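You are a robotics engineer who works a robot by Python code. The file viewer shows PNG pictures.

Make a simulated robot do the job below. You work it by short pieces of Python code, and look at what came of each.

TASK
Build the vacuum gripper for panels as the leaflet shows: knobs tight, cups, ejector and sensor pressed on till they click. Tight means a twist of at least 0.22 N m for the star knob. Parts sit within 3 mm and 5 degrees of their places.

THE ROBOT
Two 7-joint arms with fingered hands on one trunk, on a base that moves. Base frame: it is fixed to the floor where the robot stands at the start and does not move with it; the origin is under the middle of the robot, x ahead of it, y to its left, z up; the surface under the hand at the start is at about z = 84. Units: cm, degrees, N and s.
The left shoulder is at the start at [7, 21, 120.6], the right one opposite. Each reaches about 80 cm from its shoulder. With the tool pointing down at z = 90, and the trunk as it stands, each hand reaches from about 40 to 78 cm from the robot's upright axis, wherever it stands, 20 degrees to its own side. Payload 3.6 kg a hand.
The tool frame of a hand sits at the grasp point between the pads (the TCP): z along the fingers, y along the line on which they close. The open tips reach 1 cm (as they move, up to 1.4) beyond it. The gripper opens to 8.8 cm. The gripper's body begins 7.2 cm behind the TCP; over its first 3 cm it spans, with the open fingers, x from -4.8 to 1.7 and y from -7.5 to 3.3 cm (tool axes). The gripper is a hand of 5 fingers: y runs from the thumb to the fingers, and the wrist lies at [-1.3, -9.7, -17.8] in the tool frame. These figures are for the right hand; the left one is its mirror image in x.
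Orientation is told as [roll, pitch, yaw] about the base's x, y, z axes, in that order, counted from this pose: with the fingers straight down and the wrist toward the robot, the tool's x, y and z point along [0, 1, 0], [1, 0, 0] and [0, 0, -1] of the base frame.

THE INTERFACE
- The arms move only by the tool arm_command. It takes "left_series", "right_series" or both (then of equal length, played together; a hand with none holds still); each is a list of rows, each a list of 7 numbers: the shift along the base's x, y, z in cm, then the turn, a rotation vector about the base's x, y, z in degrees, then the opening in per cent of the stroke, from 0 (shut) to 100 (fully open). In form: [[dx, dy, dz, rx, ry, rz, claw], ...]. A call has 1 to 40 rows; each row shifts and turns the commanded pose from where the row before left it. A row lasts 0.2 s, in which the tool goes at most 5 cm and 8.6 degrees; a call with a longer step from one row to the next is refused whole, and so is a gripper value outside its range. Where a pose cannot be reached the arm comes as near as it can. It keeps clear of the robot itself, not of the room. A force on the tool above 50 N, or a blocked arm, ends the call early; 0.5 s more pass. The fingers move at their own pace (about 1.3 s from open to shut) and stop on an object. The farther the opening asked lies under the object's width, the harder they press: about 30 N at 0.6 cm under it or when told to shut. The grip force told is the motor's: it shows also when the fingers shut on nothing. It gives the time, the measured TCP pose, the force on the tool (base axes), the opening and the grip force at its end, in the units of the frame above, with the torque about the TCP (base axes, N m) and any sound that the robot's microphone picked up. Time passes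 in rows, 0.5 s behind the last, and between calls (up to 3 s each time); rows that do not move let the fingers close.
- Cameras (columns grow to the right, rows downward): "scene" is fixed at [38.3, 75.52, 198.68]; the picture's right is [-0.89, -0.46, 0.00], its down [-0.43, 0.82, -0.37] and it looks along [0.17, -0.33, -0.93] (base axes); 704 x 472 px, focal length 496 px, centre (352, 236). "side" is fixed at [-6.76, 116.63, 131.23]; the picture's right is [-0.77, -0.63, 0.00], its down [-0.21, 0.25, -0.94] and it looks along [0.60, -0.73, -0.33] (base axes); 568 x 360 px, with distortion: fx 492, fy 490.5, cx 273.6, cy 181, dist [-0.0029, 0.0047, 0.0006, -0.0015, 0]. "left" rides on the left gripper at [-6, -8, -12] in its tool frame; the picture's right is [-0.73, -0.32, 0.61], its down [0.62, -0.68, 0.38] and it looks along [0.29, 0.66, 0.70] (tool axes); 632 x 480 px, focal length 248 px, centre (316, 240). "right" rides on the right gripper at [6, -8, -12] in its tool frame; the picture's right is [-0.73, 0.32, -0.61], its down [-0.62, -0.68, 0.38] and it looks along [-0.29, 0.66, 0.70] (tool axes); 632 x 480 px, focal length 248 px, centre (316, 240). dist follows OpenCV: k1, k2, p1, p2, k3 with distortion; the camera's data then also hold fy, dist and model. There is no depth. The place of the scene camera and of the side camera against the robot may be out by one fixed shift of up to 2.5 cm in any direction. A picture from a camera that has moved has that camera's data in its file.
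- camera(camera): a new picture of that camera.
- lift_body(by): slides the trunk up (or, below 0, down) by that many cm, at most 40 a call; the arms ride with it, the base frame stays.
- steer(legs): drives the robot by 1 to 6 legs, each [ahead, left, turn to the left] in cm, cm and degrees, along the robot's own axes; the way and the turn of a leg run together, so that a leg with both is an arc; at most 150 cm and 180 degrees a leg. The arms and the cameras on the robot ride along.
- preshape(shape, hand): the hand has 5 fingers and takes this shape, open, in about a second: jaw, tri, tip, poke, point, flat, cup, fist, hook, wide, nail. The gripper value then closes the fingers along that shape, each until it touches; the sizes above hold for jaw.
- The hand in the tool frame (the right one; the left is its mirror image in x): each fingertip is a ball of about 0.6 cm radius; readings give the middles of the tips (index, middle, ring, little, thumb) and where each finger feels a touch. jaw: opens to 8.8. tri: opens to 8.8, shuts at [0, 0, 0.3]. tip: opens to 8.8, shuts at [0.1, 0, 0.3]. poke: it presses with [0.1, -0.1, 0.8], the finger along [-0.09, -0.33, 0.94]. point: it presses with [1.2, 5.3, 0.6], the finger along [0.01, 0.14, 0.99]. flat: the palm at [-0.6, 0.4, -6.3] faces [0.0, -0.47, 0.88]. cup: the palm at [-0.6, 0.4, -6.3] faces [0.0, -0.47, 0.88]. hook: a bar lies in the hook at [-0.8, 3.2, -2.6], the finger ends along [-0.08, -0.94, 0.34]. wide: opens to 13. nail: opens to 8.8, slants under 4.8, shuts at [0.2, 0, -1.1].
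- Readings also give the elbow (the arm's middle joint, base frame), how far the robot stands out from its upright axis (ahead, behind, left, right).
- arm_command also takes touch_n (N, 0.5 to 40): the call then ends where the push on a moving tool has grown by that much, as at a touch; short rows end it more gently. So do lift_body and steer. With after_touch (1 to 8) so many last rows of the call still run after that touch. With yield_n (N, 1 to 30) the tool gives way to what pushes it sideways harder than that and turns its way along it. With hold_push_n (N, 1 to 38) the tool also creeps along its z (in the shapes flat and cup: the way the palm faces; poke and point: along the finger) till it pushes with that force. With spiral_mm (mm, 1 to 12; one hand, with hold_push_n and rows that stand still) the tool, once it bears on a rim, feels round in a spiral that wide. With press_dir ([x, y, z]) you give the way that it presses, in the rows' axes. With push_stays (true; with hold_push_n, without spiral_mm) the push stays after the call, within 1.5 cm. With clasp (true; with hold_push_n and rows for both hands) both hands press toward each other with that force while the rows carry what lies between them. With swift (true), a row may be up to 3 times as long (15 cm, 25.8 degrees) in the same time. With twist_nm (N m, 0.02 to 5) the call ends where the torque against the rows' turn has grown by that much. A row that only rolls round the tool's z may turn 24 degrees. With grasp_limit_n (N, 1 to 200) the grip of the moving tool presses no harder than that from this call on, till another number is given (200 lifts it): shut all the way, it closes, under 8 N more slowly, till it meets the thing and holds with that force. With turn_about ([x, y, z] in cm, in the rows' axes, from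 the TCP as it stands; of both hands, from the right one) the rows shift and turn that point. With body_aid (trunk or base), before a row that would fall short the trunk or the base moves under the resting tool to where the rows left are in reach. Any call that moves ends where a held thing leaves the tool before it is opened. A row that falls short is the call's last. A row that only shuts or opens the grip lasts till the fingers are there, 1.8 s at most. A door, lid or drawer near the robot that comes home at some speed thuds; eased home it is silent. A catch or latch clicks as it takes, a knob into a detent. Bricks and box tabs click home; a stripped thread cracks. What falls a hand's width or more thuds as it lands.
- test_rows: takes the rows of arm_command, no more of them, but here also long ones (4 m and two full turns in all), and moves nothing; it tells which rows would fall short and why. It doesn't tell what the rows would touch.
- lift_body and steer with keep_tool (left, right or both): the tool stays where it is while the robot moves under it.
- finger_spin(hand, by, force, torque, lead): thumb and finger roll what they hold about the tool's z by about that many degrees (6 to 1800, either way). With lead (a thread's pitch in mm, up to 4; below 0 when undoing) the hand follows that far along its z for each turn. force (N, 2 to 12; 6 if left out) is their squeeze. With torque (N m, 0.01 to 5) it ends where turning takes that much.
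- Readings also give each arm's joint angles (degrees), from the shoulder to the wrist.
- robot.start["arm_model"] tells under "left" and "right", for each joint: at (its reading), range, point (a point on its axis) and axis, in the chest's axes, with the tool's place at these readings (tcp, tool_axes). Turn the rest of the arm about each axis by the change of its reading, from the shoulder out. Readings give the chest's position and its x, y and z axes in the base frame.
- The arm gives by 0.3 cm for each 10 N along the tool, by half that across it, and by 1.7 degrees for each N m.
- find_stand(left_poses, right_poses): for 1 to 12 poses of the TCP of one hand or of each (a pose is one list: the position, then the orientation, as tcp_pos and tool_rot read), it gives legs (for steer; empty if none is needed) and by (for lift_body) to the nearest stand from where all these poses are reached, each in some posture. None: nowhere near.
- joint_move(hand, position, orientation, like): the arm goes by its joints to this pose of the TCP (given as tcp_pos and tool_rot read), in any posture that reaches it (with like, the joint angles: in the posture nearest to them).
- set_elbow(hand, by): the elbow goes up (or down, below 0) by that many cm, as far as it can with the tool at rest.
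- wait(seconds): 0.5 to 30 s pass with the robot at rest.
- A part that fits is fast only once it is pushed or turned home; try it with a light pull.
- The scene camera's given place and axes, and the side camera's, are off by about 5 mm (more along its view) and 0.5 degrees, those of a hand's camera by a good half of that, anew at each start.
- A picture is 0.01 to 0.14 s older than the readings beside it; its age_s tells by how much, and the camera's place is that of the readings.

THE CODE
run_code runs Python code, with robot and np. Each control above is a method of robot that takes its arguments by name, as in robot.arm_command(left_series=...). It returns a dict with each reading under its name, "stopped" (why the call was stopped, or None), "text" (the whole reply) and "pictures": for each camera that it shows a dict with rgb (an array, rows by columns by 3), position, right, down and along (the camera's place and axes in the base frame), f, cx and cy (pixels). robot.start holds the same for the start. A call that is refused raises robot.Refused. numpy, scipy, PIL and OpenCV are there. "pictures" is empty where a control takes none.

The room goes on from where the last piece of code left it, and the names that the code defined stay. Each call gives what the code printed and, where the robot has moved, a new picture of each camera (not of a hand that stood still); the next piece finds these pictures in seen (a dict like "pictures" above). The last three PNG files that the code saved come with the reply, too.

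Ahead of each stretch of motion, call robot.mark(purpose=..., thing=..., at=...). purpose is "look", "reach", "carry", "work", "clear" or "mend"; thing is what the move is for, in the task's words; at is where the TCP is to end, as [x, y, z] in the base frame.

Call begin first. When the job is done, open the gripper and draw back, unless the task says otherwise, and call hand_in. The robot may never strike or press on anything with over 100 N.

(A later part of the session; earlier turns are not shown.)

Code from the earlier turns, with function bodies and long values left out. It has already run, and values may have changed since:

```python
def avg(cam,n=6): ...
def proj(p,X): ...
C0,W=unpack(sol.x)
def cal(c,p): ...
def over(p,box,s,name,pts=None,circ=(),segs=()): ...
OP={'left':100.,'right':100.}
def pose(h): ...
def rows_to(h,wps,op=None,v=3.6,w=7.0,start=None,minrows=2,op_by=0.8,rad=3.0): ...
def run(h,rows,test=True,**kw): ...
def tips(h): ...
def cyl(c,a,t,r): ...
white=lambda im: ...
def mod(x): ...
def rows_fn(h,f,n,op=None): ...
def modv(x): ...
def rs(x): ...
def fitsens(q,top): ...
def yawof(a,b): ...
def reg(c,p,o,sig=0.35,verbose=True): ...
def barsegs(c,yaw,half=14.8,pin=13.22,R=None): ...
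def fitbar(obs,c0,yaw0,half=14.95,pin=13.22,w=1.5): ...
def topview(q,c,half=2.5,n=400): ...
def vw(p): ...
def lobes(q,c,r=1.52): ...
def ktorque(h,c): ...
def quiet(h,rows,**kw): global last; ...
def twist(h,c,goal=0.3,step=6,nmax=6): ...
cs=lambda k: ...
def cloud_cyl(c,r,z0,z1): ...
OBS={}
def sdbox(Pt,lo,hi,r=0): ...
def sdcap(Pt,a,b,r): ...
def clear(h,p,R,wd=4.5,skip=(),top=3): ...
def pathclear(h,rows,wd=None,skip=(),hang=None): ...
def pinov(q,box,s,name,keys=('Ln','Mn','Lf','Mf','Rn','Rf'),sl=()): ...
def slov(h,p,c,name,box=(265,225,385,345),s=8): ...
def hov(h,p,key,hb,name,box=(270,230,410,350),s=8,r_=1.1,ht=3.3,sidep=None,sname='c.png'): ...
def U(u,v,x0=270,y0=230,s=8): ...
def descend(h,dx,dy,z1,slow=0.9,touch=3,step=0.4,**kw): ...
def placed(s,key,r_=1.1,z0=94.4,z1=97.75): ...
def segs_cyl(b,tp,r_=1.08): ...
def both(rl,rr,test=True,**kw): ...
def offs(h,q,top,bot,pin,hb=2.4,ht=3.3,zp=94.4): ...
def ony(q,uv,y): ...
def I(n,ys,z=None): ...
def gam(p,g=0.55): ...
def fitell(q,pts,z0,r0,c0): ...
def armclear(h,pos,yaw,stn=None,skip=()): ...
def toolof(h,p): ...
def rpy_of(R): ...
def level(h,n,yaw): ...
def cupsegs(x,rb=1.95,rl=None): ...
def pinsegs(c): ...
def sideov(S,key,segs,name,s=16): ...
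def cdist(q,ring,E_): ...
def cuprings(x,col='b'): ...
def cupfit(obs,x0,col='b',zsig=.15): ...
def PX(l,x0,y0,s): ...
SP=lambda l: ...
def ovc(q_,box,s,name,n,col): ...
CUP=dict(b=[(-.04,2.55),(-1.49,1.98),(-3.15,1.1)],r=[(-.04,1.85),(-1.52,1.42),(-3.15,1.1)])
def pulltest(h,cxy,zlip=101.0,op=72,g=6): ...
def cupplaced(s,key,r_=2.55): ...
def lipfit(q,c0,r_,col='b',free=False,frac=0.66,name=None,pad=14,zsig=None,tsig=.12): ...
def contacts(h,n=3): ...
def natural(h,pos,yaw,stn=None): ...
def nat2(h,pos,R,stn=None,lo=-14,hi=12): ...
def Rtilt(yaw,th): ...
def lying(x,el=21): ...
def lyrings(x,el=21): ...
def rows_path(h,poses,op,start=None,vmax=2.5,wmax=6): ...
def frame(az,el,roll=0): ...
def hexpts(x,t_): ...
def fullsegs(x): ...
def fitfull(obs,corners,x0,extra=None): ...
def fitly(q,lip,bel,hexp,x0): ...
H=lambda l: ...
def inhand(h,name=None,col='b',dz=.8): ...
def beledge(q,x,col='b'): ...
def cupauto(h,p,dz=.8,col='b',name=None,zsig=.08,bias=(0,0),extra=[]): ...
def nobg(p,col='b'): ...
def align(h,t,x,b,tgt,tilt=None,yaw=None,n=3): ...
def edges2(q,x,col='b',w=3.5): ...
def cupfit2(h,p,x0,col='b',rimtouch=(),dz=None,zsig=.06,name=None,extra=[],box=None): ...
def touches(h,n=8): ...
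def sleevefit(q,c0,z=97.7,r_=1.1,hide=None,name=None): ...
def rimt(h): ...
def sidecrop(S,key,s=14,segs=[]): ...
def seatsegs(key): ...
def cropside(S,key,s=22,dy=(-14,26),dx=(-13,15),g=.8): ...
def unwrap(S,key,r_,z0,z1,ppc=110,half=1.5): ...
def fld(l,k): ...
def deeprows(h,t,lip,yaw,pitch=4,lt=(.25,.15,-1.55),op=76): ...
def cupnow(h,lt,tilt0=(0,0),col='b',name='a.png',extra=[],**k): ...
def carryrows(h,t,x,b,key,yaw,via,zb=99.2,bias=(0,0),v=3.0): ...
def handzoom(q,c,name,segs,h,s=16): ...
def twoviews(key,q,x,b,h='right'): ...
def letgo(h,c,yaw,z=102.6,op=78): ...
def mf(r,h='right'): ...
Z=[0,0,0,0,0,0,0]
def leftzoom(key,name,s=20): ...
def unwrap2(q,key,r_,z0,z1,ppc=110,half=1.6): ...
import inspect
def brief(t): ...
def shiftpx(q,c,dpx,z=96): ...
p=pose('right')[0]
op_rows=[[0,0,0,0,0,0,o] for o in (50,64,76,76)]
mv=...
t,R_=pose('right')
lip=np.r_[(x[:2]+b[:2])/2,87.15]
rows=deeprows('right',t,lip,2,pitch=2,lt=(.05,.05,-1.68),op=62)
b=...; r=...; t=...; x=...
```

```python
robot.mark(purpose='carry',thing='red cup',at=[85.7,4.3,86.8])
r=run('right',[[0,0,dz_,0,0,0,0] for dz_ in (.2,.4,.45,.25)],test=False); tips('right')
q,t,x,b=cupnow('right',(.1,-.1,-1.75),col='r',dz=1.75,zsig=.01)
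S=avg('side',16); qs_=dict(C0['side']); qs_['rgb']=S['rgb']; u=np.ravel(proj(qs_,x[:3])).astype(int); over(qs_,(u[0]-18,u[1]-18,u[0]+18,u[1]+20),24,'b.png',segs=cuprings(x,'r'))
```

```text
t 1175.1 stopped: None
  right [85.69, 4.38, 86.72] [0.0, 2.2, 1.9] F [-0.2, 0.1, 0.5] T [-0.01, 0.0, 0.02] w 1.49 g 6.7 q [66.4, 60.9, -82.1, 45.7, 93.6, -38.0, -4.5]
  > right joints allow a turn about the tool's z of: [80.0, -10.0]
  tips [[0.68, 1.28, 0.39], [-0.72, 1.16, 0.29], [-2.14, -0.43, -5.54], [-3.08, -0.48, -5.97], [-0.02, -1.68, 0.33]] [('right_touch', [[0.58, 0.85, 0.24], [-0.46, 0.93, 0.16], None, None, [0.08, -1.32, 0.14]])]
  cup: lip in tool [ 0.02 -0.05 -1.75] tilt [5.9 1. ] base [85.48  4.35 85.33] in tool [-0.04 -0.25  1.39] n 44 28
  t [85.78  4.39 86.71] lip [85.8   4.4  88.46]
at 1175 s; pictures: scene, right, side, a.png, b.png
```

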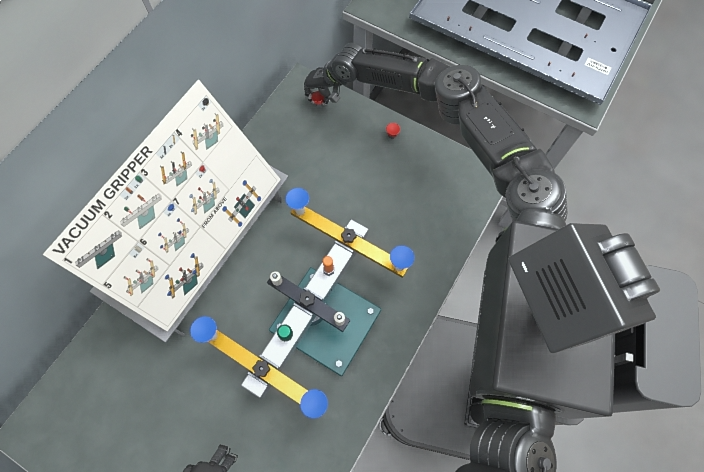

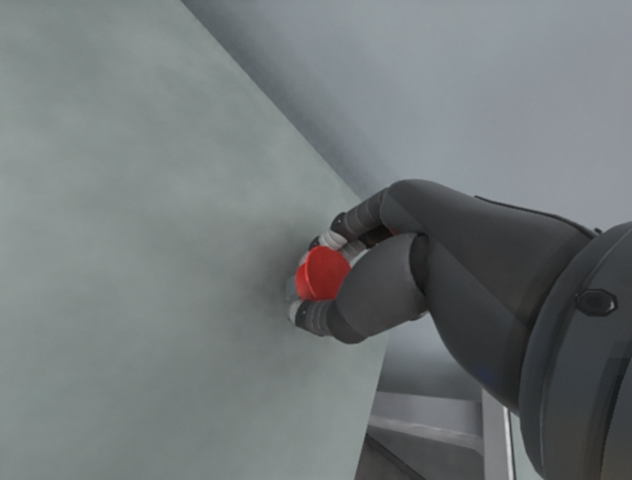

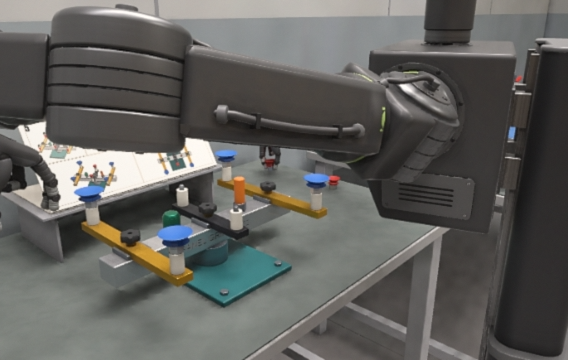

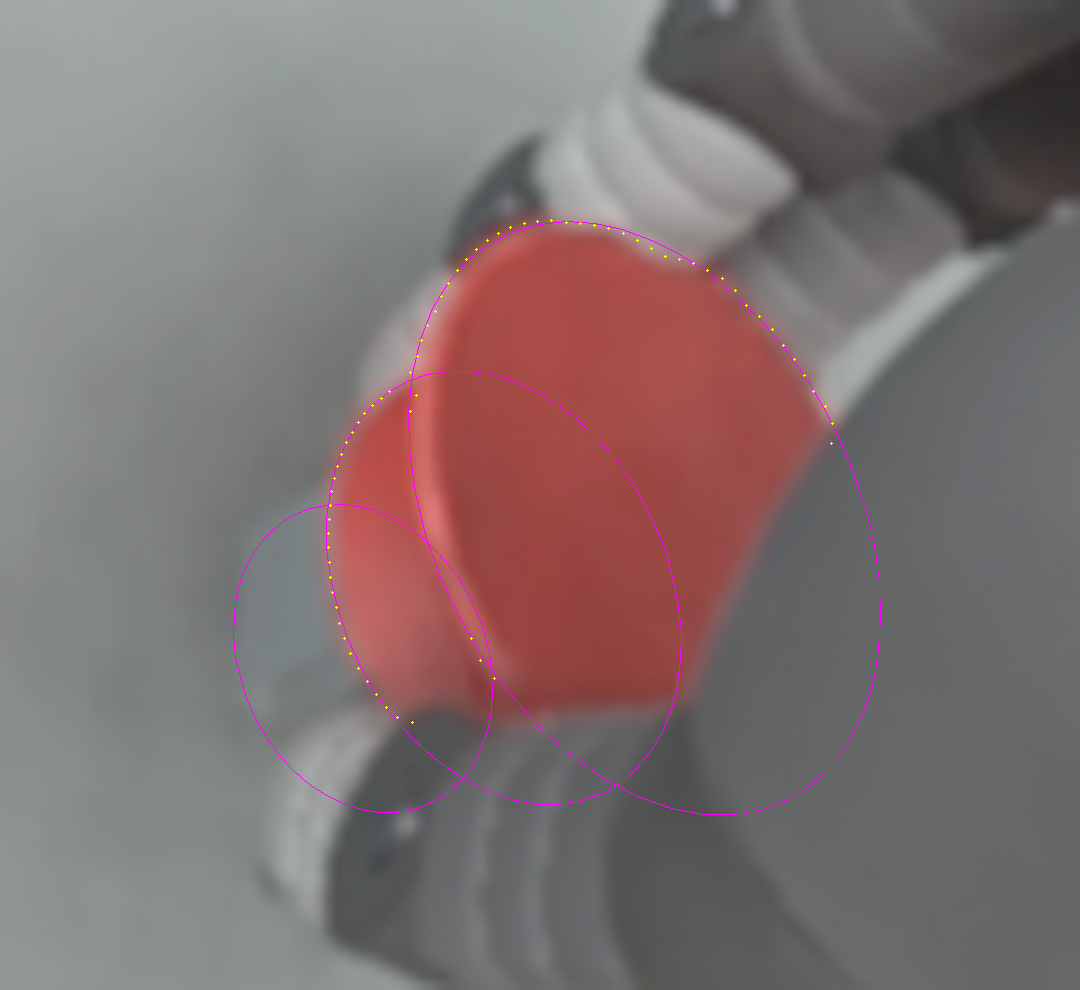

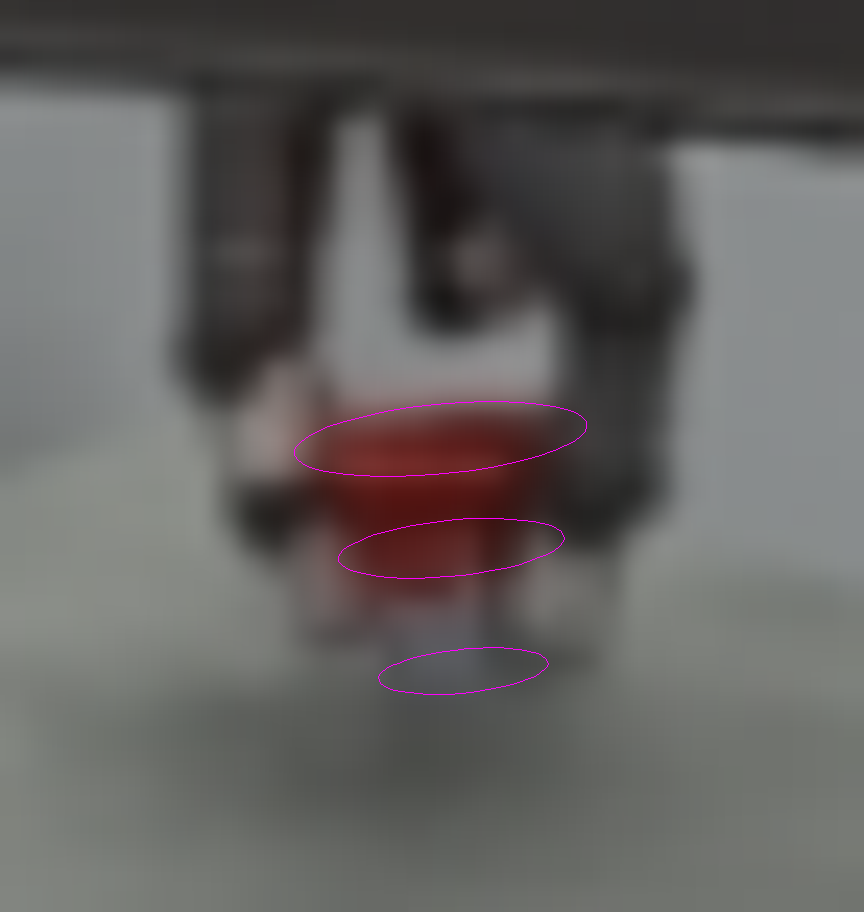

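```python
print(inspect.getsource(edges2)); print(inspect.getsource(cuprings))
t,R_=toolof('right',avg('right',2)) if False else (t,pose('right')[1])
u=np.ravel(proj(q,x[:3])).astype(int)
g_=dict(q); g_['rgb']=np.clip((q['rgb']-40)*1.8,0,255)
x0_=x.copy(); x0_[3:5]=0; x0_[:2]+=[0.0,0.0]
over(g_,(u[0]-52,u[1]-40,u[0]+30,u[1]+44),12,'a.png',segs=cuprings(x0_,'r'))
over(g_,(u[0]-52,u[1]-40,u[0]+30,u[1]+44),12,'b.png',segs=cuprings(x,'r'))
over(g_,(u[0]-52,u[1]-40,u[0]+30,u[1]+44),12,'c.png')
```

```text
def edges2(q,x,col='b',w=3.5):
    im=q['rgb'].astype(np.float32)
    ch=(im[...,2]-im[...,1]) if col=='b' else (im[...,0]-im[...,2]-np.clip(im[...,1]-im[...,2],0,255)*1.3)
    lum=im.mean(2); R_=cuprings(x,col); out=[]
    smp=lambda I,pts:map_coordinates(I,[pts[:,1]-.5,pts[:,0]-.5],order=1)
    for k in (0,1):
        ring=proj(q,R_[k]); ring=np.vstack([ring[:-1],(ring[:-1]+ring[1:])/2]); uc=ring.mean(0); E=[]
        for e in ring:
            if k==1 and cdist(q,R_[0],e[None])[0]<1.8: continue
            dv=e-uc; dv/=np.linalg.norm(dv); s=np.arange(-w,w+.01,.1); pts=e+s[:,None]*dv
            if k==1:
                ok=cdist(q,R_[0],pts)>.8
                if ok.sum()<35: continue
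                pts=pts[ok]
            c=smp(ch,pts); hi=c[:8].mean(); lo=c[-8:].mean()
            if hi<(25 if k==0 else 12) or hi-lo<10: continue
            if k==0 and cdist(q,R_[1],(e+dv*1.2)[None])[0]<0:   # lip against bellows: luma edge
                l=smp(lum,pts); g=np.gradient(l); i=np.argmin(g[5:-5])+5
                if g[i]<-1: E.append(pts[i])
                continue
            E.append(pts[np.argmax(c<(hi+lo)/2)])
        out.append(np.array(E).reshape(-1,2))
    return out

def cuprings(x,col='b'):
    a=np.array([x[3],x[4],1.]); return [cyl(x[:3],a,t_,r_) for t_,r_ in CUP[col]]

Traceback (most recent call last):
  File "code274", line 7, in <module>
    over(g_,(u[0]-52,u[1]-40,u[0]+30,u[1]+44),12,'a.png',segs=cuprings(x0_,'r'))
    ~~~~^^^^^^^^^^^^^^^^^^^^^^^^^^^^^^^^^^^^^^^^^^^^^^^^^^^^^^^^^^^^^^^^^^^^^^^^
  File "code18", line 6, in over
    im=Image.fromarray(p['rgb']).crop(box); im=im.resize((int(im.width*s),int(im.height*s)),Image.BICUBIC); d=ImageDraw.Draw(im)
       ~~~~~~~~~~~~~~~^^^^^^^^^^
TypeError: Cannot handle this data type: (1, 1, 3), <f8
at 1175 s; pictures: none, as the robot has not moved
```

```python
g_['rgb']=np.clip((q['rgb'].astype(float)-40)*1.8,0,255).astype('uint8')
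over(g_,(u[0]-52,u[1]-40,u[0]+30,u[1]+44),12,'a.png',segs=cuprings(x0_,'r'))
over(g_,(u[0]-52,u[1]-40,u[0]+30,u[1]+44),12,'b.png',segs=cuprings(x,'r'))
```

```text
at 1175 s; pictures: a.png, b.png
```

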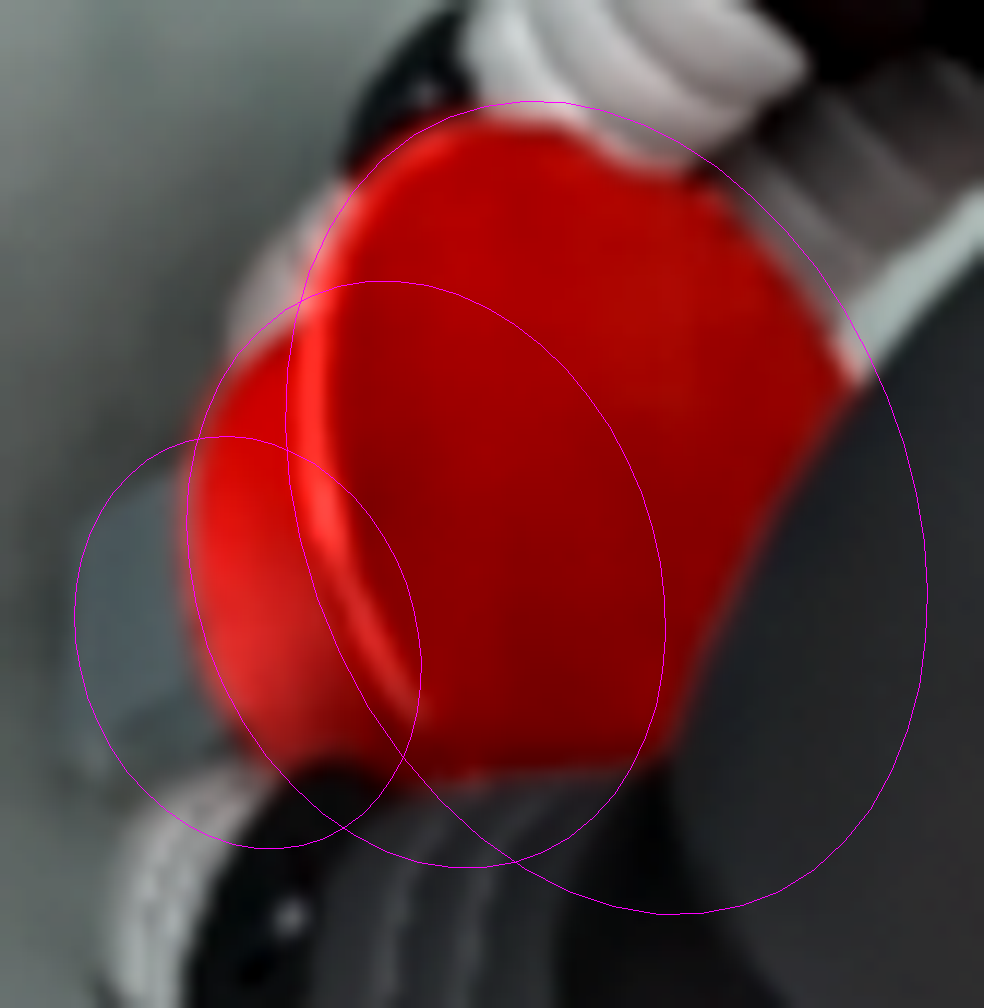

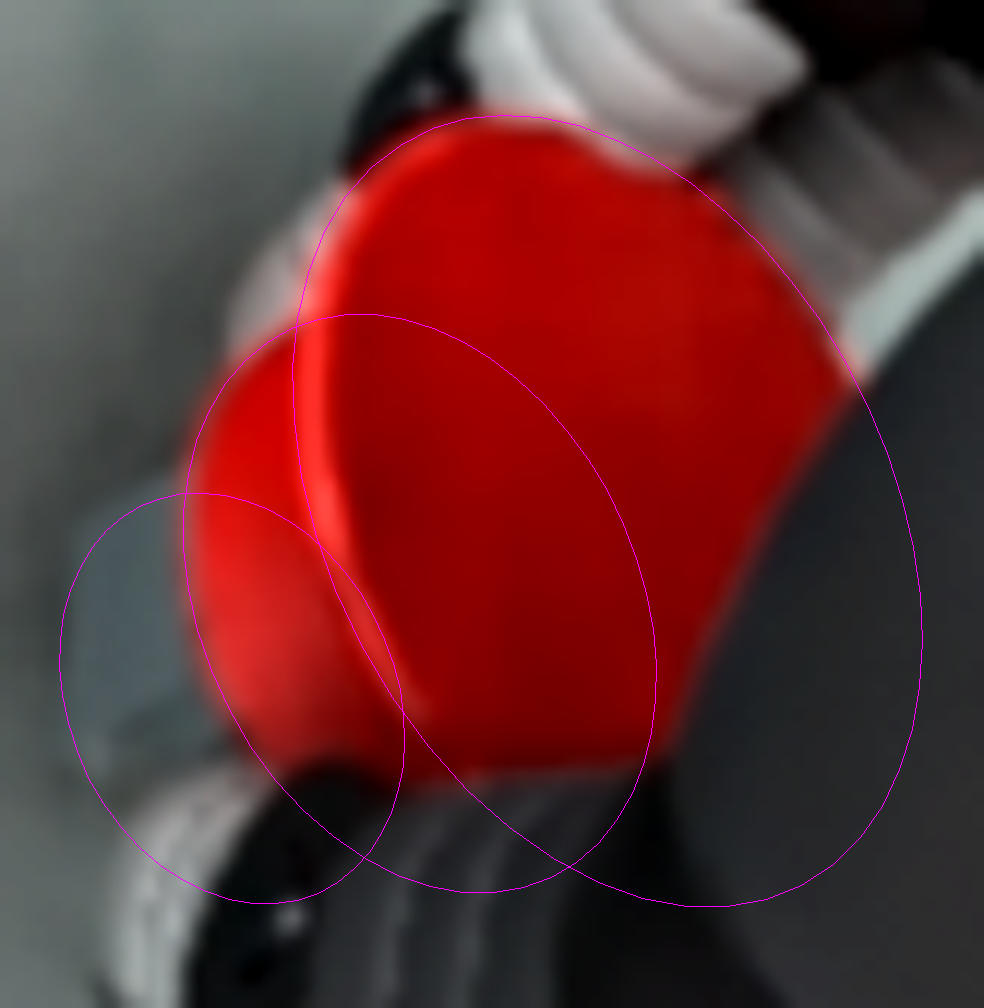

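```python
OBS.pop('r1',None)
rows=carryrows('right',t,x,b,'Mf',68,via=[((84.5,6,96),.05),((70,26,106),.55),((67.3,46,105.5),.9)],zb=99.15,bias=(1.4,0.3),v=3.8)
print(len(rows),pathclear('right',rows,wd=3.5,skip=('Mf',),hang=(1.5,1.3)))
robot.mark(purpose='carry',thing='red cup',at=[67.2,55.6,100.55])
r=run('right',rows); tips('right')
q,t,x,b=cupnow('right',(.02,-.05,-1.75),col='r',dz=1.75,zsig=.01,name=None,tilt0=(0,0))
handzoom(q,W['Mf'],'a.png',pinsegs(b)[:2]+cuprings(x,'r')[1:]+[cyl(np.r_[b[:2],97.7],[0,0,1],0,.52)],'right')
Lq=cal('left',avg('left',16)); u=np.ravel(proj(Lq,np.r_[W['Mf'][:2],98.5])).astype(int)
over(gam(Lq,.7),(u[0]-24,u[1]-24,u[0]+24,u[1]+24),20,'b.png',segs=[np.array([np.r_[W['Mf'][:2],94.4],np.r_[W['Mf'][:2],103]])]+pinsegs(W['Mf'])[:2])
S=avg('side',12); sideov(S,'Mf',[np.array([np.r_[W['Mf'][:2],94.4],np.r_[W['Mf'][:2],103]])],'c.png')
```

```text
e [ 0.5 -2.3 68. ] tg [ 67.24  55.61 100.55] (39, array([  96.,   36., -103.,  100.,   85.,  -41.,   14.]), array([ 47.,   8., 123.]))
21 [(2.4, 'held-Rf'), (3.8, 'Rf'), (3.9, 'held-barM'), (5.0, 'barM')]
t 1180.5 stopped: None
  right [67.23, 55.62, 100.57] [0.6, -2.3, 68.0] F [0.6, -0.2, 0.2] T [0.01, 0.0, -0.02] w 1.44 g 6.1 q [82.5, 37.7, -84.7, 101.4, 76.6, -53.0, 13.0]
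  > right joints allow a turn about the tool's z of: [140.0, -80.0]
  tips [[0.68, 1.28, 0.39], [-0.72, 1.16, 0.29], [-2.14, -0.43, -5.54], [-3.08, -0.48, -5.97], [-0.02, -1.68, 0.33]] [('right_touch', [[0.62, 0.91, 0.35], [-0.48, 0.91, 0.21], None, None, [0.12, -1.19, 0.14]])]
  cup: lip in tool [ 0.   -0.01 -1.75] tilt [0.7 0.8] base [67.24 55.51 99.19] in tool [-0.02 -0.19  1.39] n 55 29
  t [ 67.29  55.64 100.59] lip [ 67.28  55.55 102.34]
at 1181 s; pictures: scene, right, side, a.png, b.png, c.png
```

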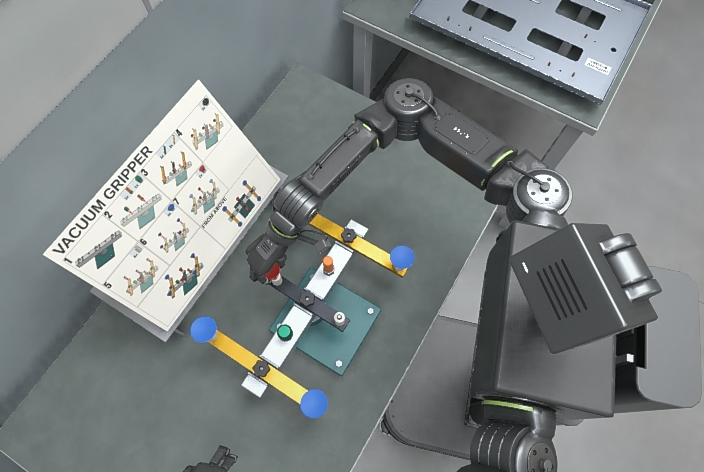

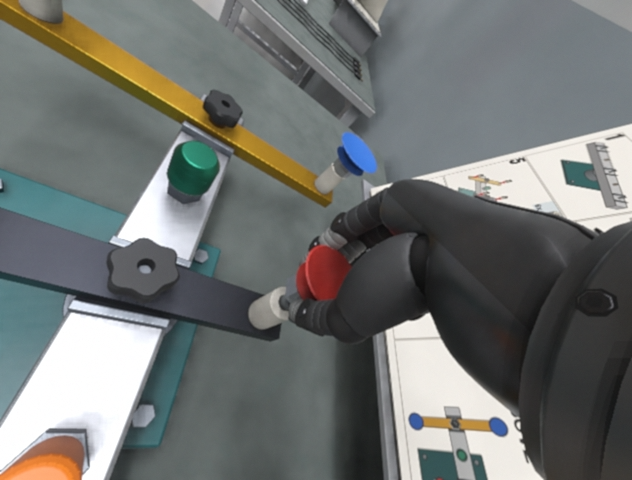

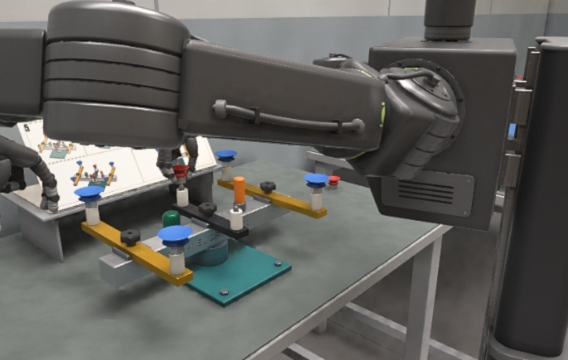

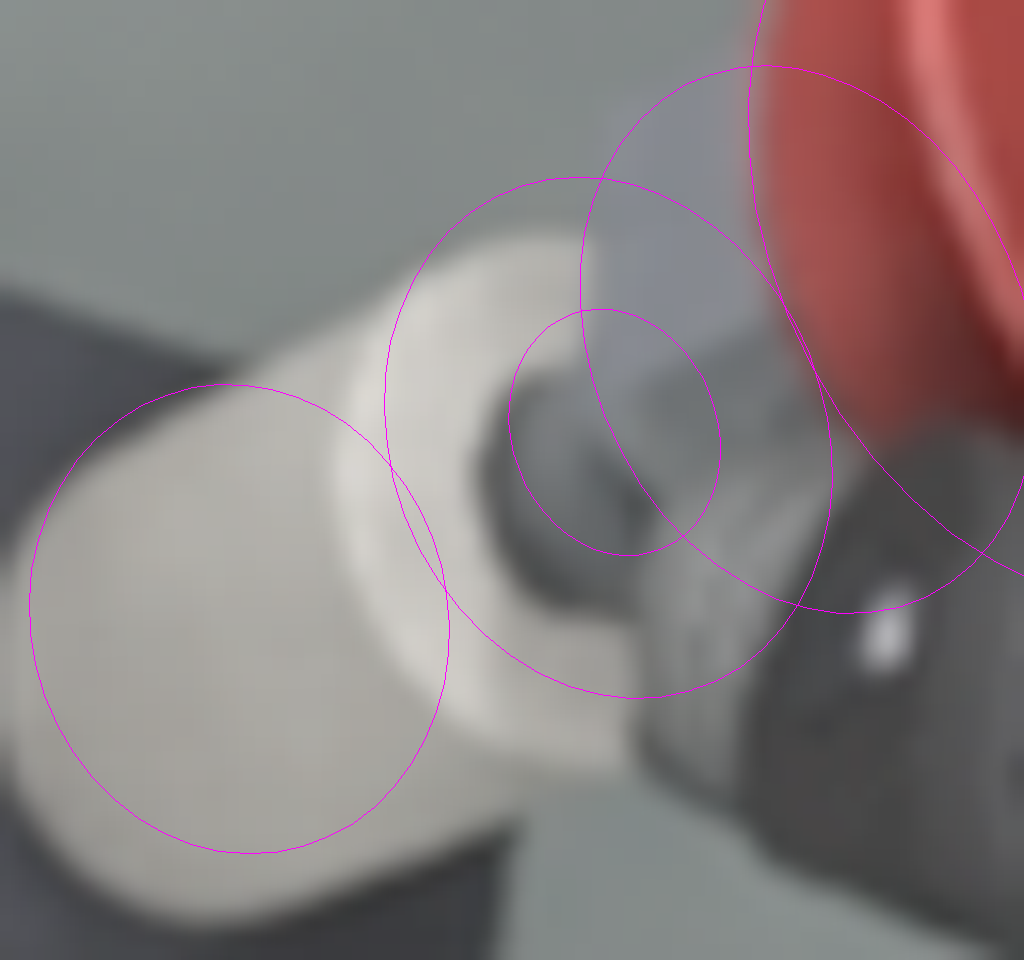

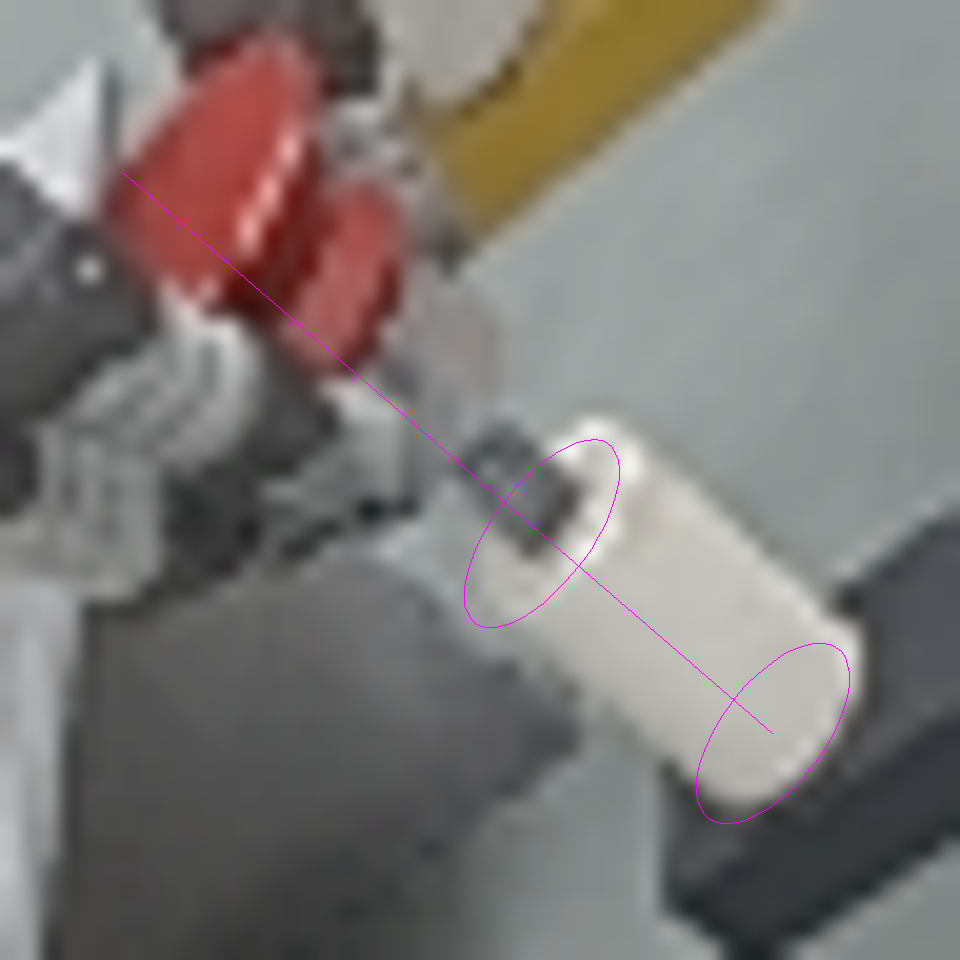

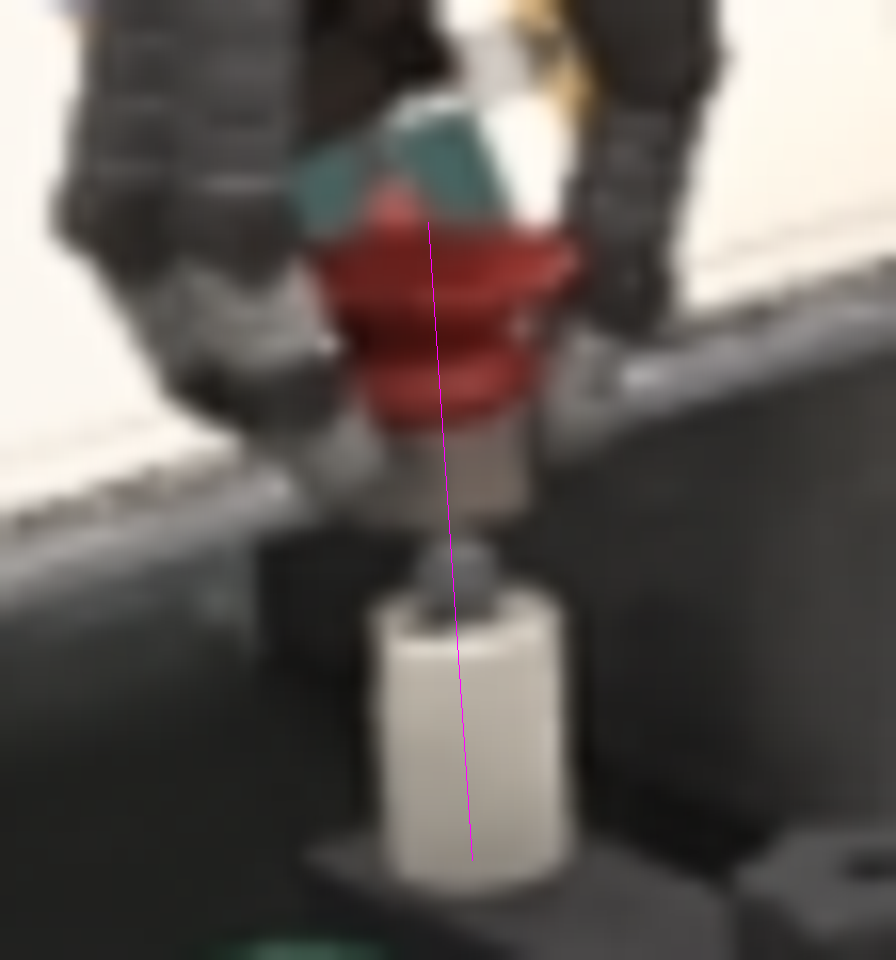

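```python
c_=shiftpx(q,b,(-38/16,64/16),z=97); print(c_.round(2),(c_-b[:2]).round(2))
handzoom(q,c_,'a.png',pinsegs(c_)[:2]+[cuprings(x,'r')[2],cyl(np.r_[c_,97.7],[0,0,1],0,.53)],'right')
off=np.r_[W['Mf'][:2]-c_,0]
sideov(S,'Mf',[s_+off for s_ in cuprings(x,'r')+pinsegs(c_)],'c.png')
over(gam(Lq,.7),(u[0]-24,u[1]-24,u[0]+24,u[1]+24),20,'b.png',segs=[s_+off+[-.25,-.15,0] for s_ in cuprings(x,'r')+pinsegs(c_)])
```

```text
[67.08 55.2 ] [-0.16 -0.31]
at 1181 s; pictures: a.png, c.png, b.png
```

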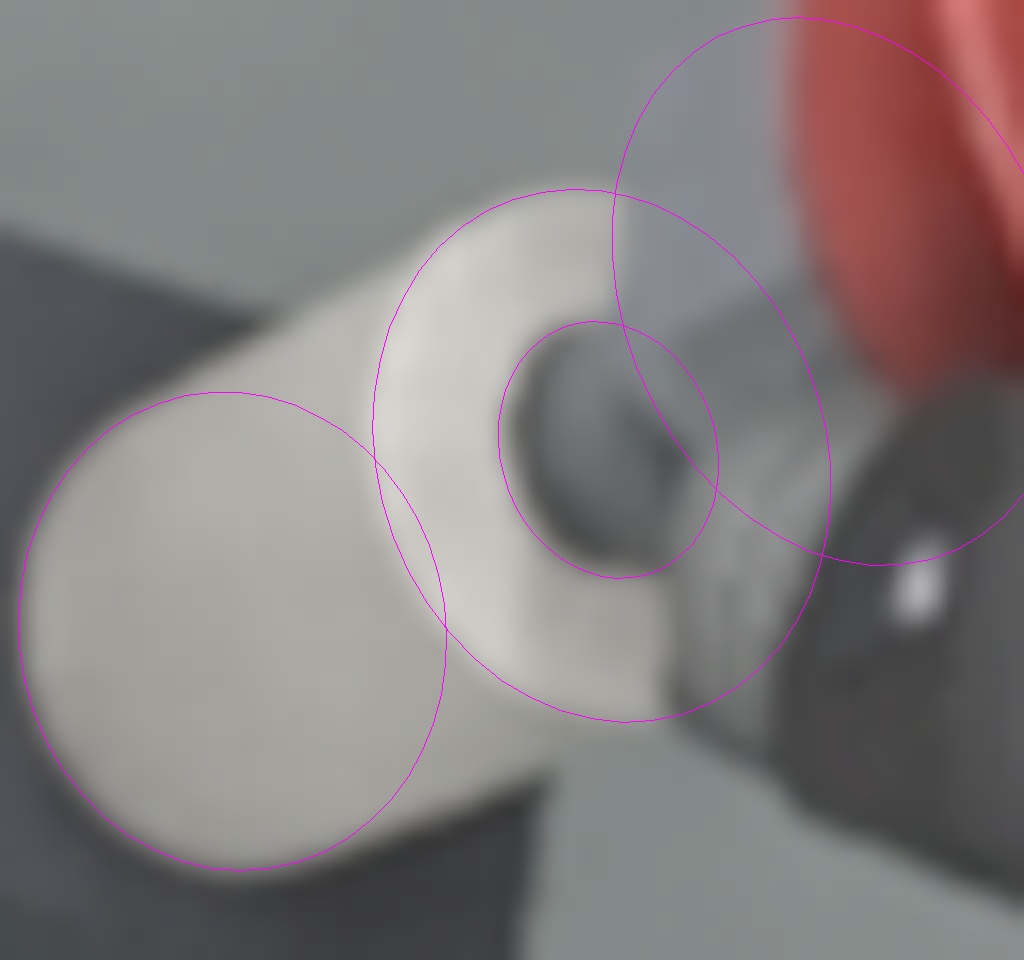

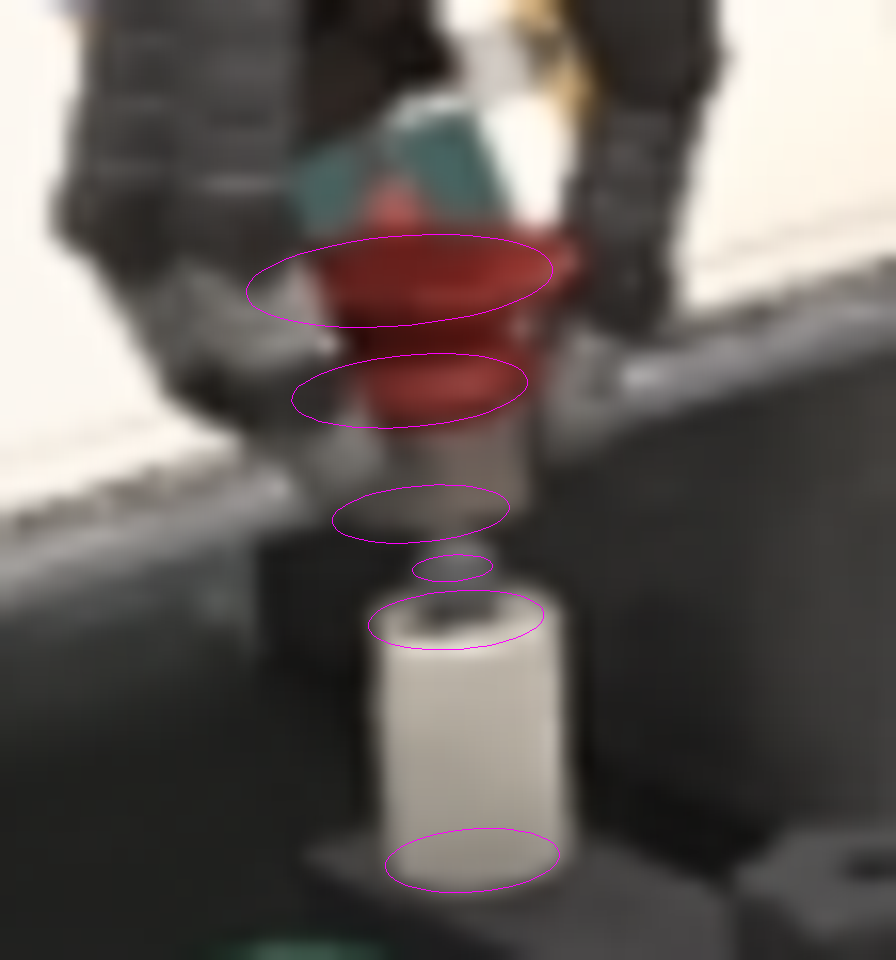

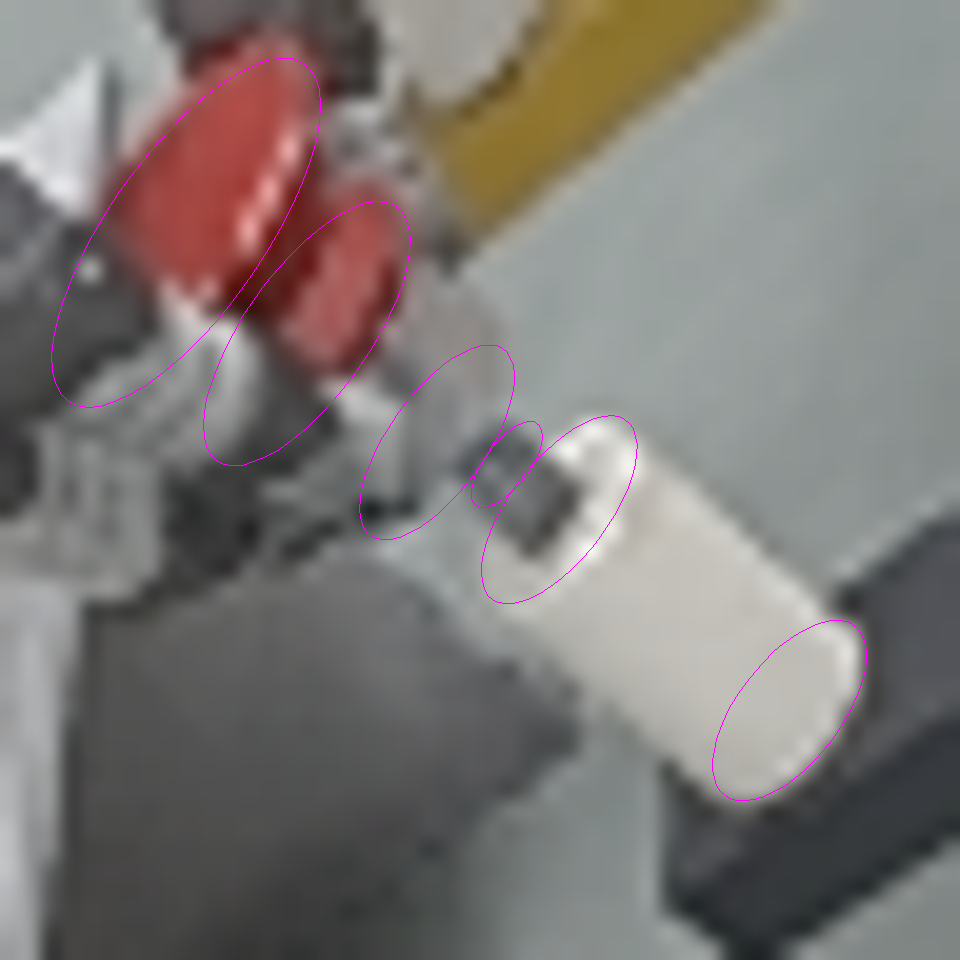

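```python
q,t,x,b=cupnow('right',(.15,-.2,-2.0),col='r',dz=2.0,zsig=.01,name=None,tilt0=(0,0))
c_=np.array([67.08,55.2])
handzoom(q,c_,'a.png',pinsegs(c_)[:2]+cuprings(x,'r')[1:]+[cyl(np.r_[c_,97.7],[0,0,1],0,.53)],'right')
sideov(S,'Mf',[s_+off+[-.06,-.05,0] for s_ in cuprings(x,'r')+pinsegs(c_)],'c.png')
over(gam(Lq,.7),(u[0]-24,u[1]-24,u[0]+24,u[1]+24),20,'b.png',segs=[s_+off+[-.25,-.15,0] for s_ in cuprings(x,'r')+pinsegs(c_)])
```

```text
cup: lip in tool [ 0.1 -0.2 -2. ] tilt [0.8 2.1] base [67.08 55.29 99.43] in tool [ 0.05 -0.44  1.14] n 54 28
  t [ 67.29  55.64 100.59] lip [ 67.12  55.41 102.58]
at 1181 s; pictures: a.png, c.png, b.png
```

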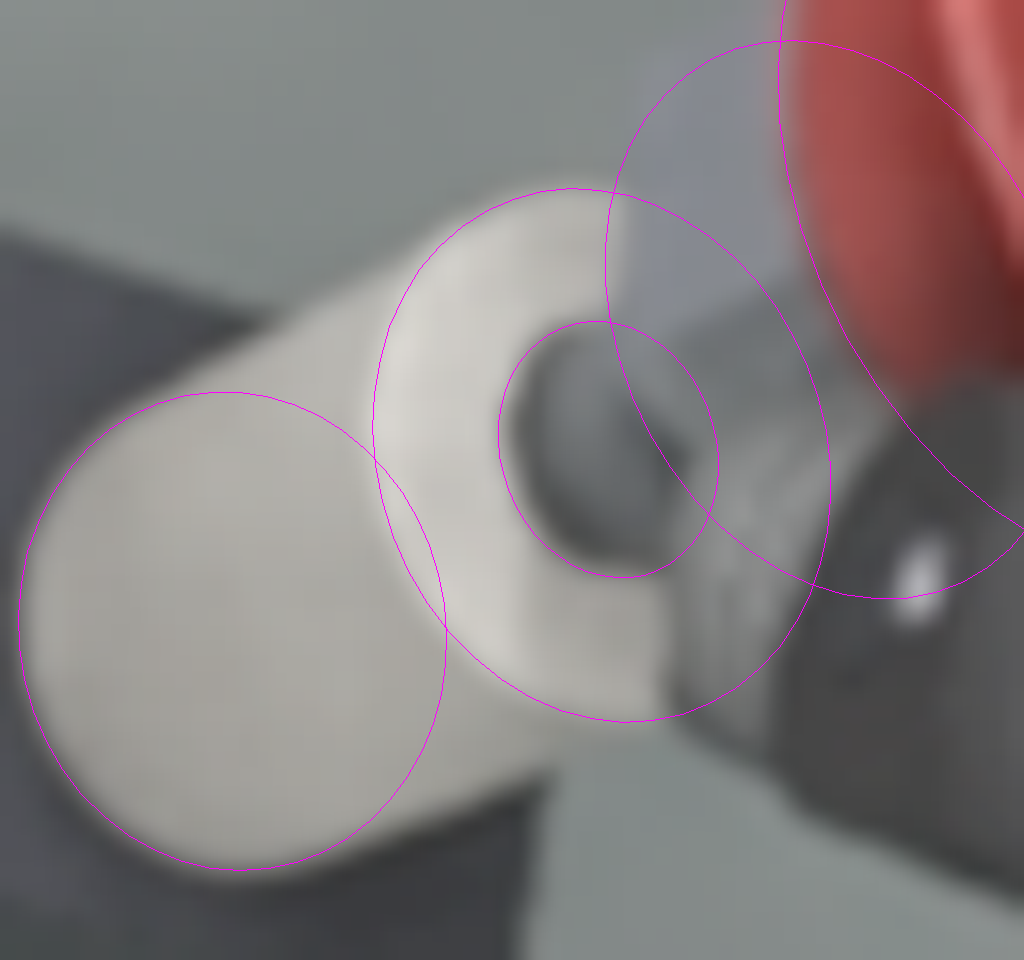

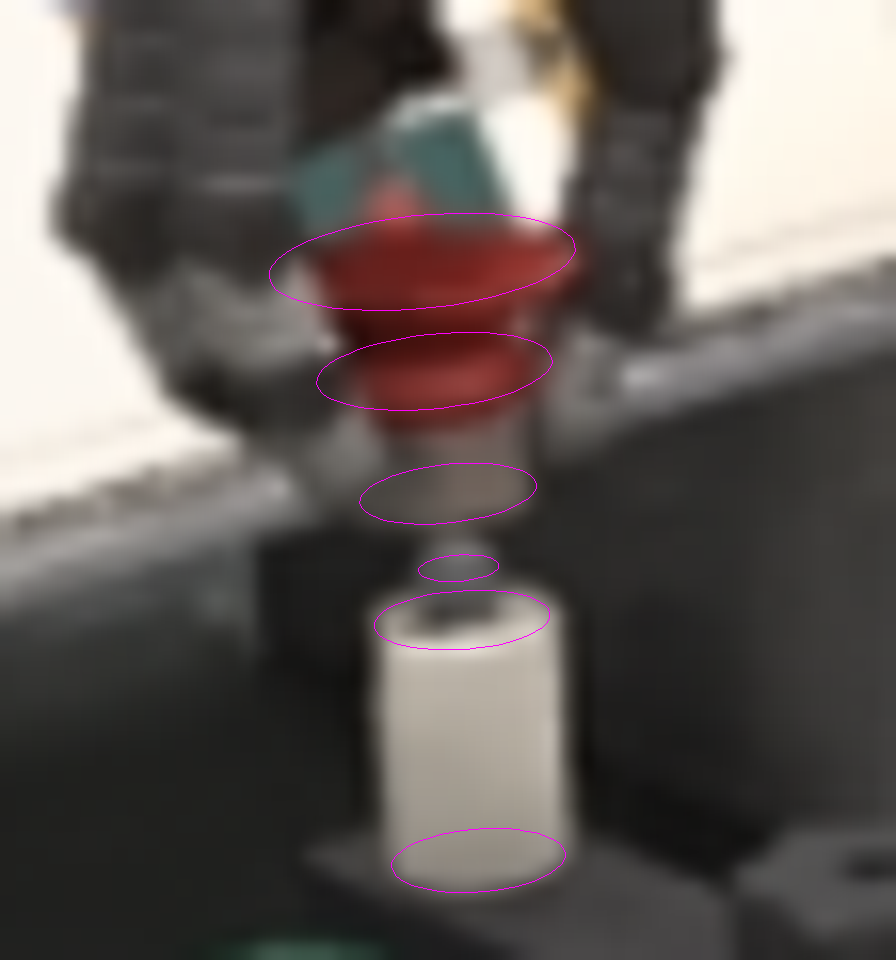

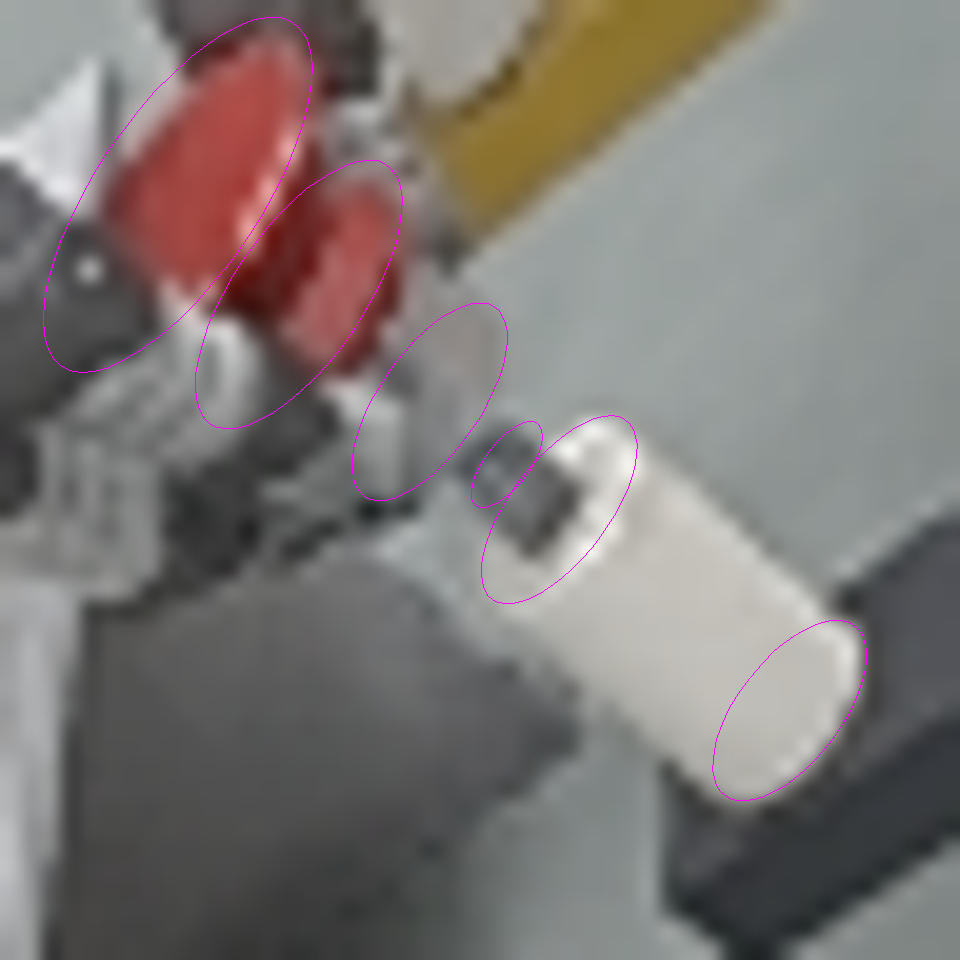

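```python
b_=np.array([67.13,55.37,99.35])
rows=align('right',t,x,b_,np.r_[c_,98.8],tilt=(0.2,0.6))
robot.mark(purpose='carry',thing='red cup',at=[67.2,55.45,100])
r=run('right',rows,test=False,touch_n=3); tips('right')
q,t,x,b=cupnow('right',(.08,-.15,-1.92),col='r',dz=1.92,zsig=.01,name=None,tilt0=(0,0))
handzoom(q,c_,'a.png',pinsegs(b)[:2]+cuprings(x,'r')[1:]+[cyl(np.r_[b[:2],97.7],[0,0,1],0,.53)],'right')
Lq=cal('left',avg('left',16))
over(gam(Lq,.7),(u[0]-24,u[1]-24,u[0]+24,u[1]+24),20,'b.png',segs=[np.array([np.r_[W['Mf'][:2],94.4],np.r_[W['Mf'][:2],103]])+[-.25,-.15,0]])
S=avg('side',12); sideov(S,'Mf',[np.array([np.r_[W['Mf'][:2],94.4],np.r_[W['Mf'][:2],103]])+[-.05,-.04,0]],'c.png')
```

```text
shift [-0.05 -0.18 -0.55] turn [ 0.6 -0.2  0. ]
t 1181.6 stopped: None
  right [67.22, 55.28, 100.08] [0.7, -3.0, 68.0] F [-0.5, 0.2, -0.2] T [-0.02, -0.02, 0.03] w 1.5 g 6.1 q [81.5, 38.5, -84.8, 102.1, 75.7, -51.8, 13.0]
  > right joints allow a turn about the tool's z of: [140.0, -80.0]
  tips [[0.68, 1.28, 0.39], [-0.79, 1.2, 0.27], [-2.11, -0.24, -5.46], [-3.08, -0.48, -5.97], [0.11, -1.73, 0.26]] [('right_touch', [[0.67, 0.91, 0.31], [-0.59, 0.91, 0.11], None, None, [0.11, -1.3, 0.25]])]
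  cup: lip in tool [ 0.08 -0.14 -1.93] tilt [-0.3  0.9] base [67.15 55.19 98.8 ] in tool [ 0.   -0.34  1.22] n 54 26
  t [ 67.28  55.44 100.03] lip [ 67.13  55.24 101.95]
at 1182 s; pictures: scene, right, side, a.png, b.png, c.png
```

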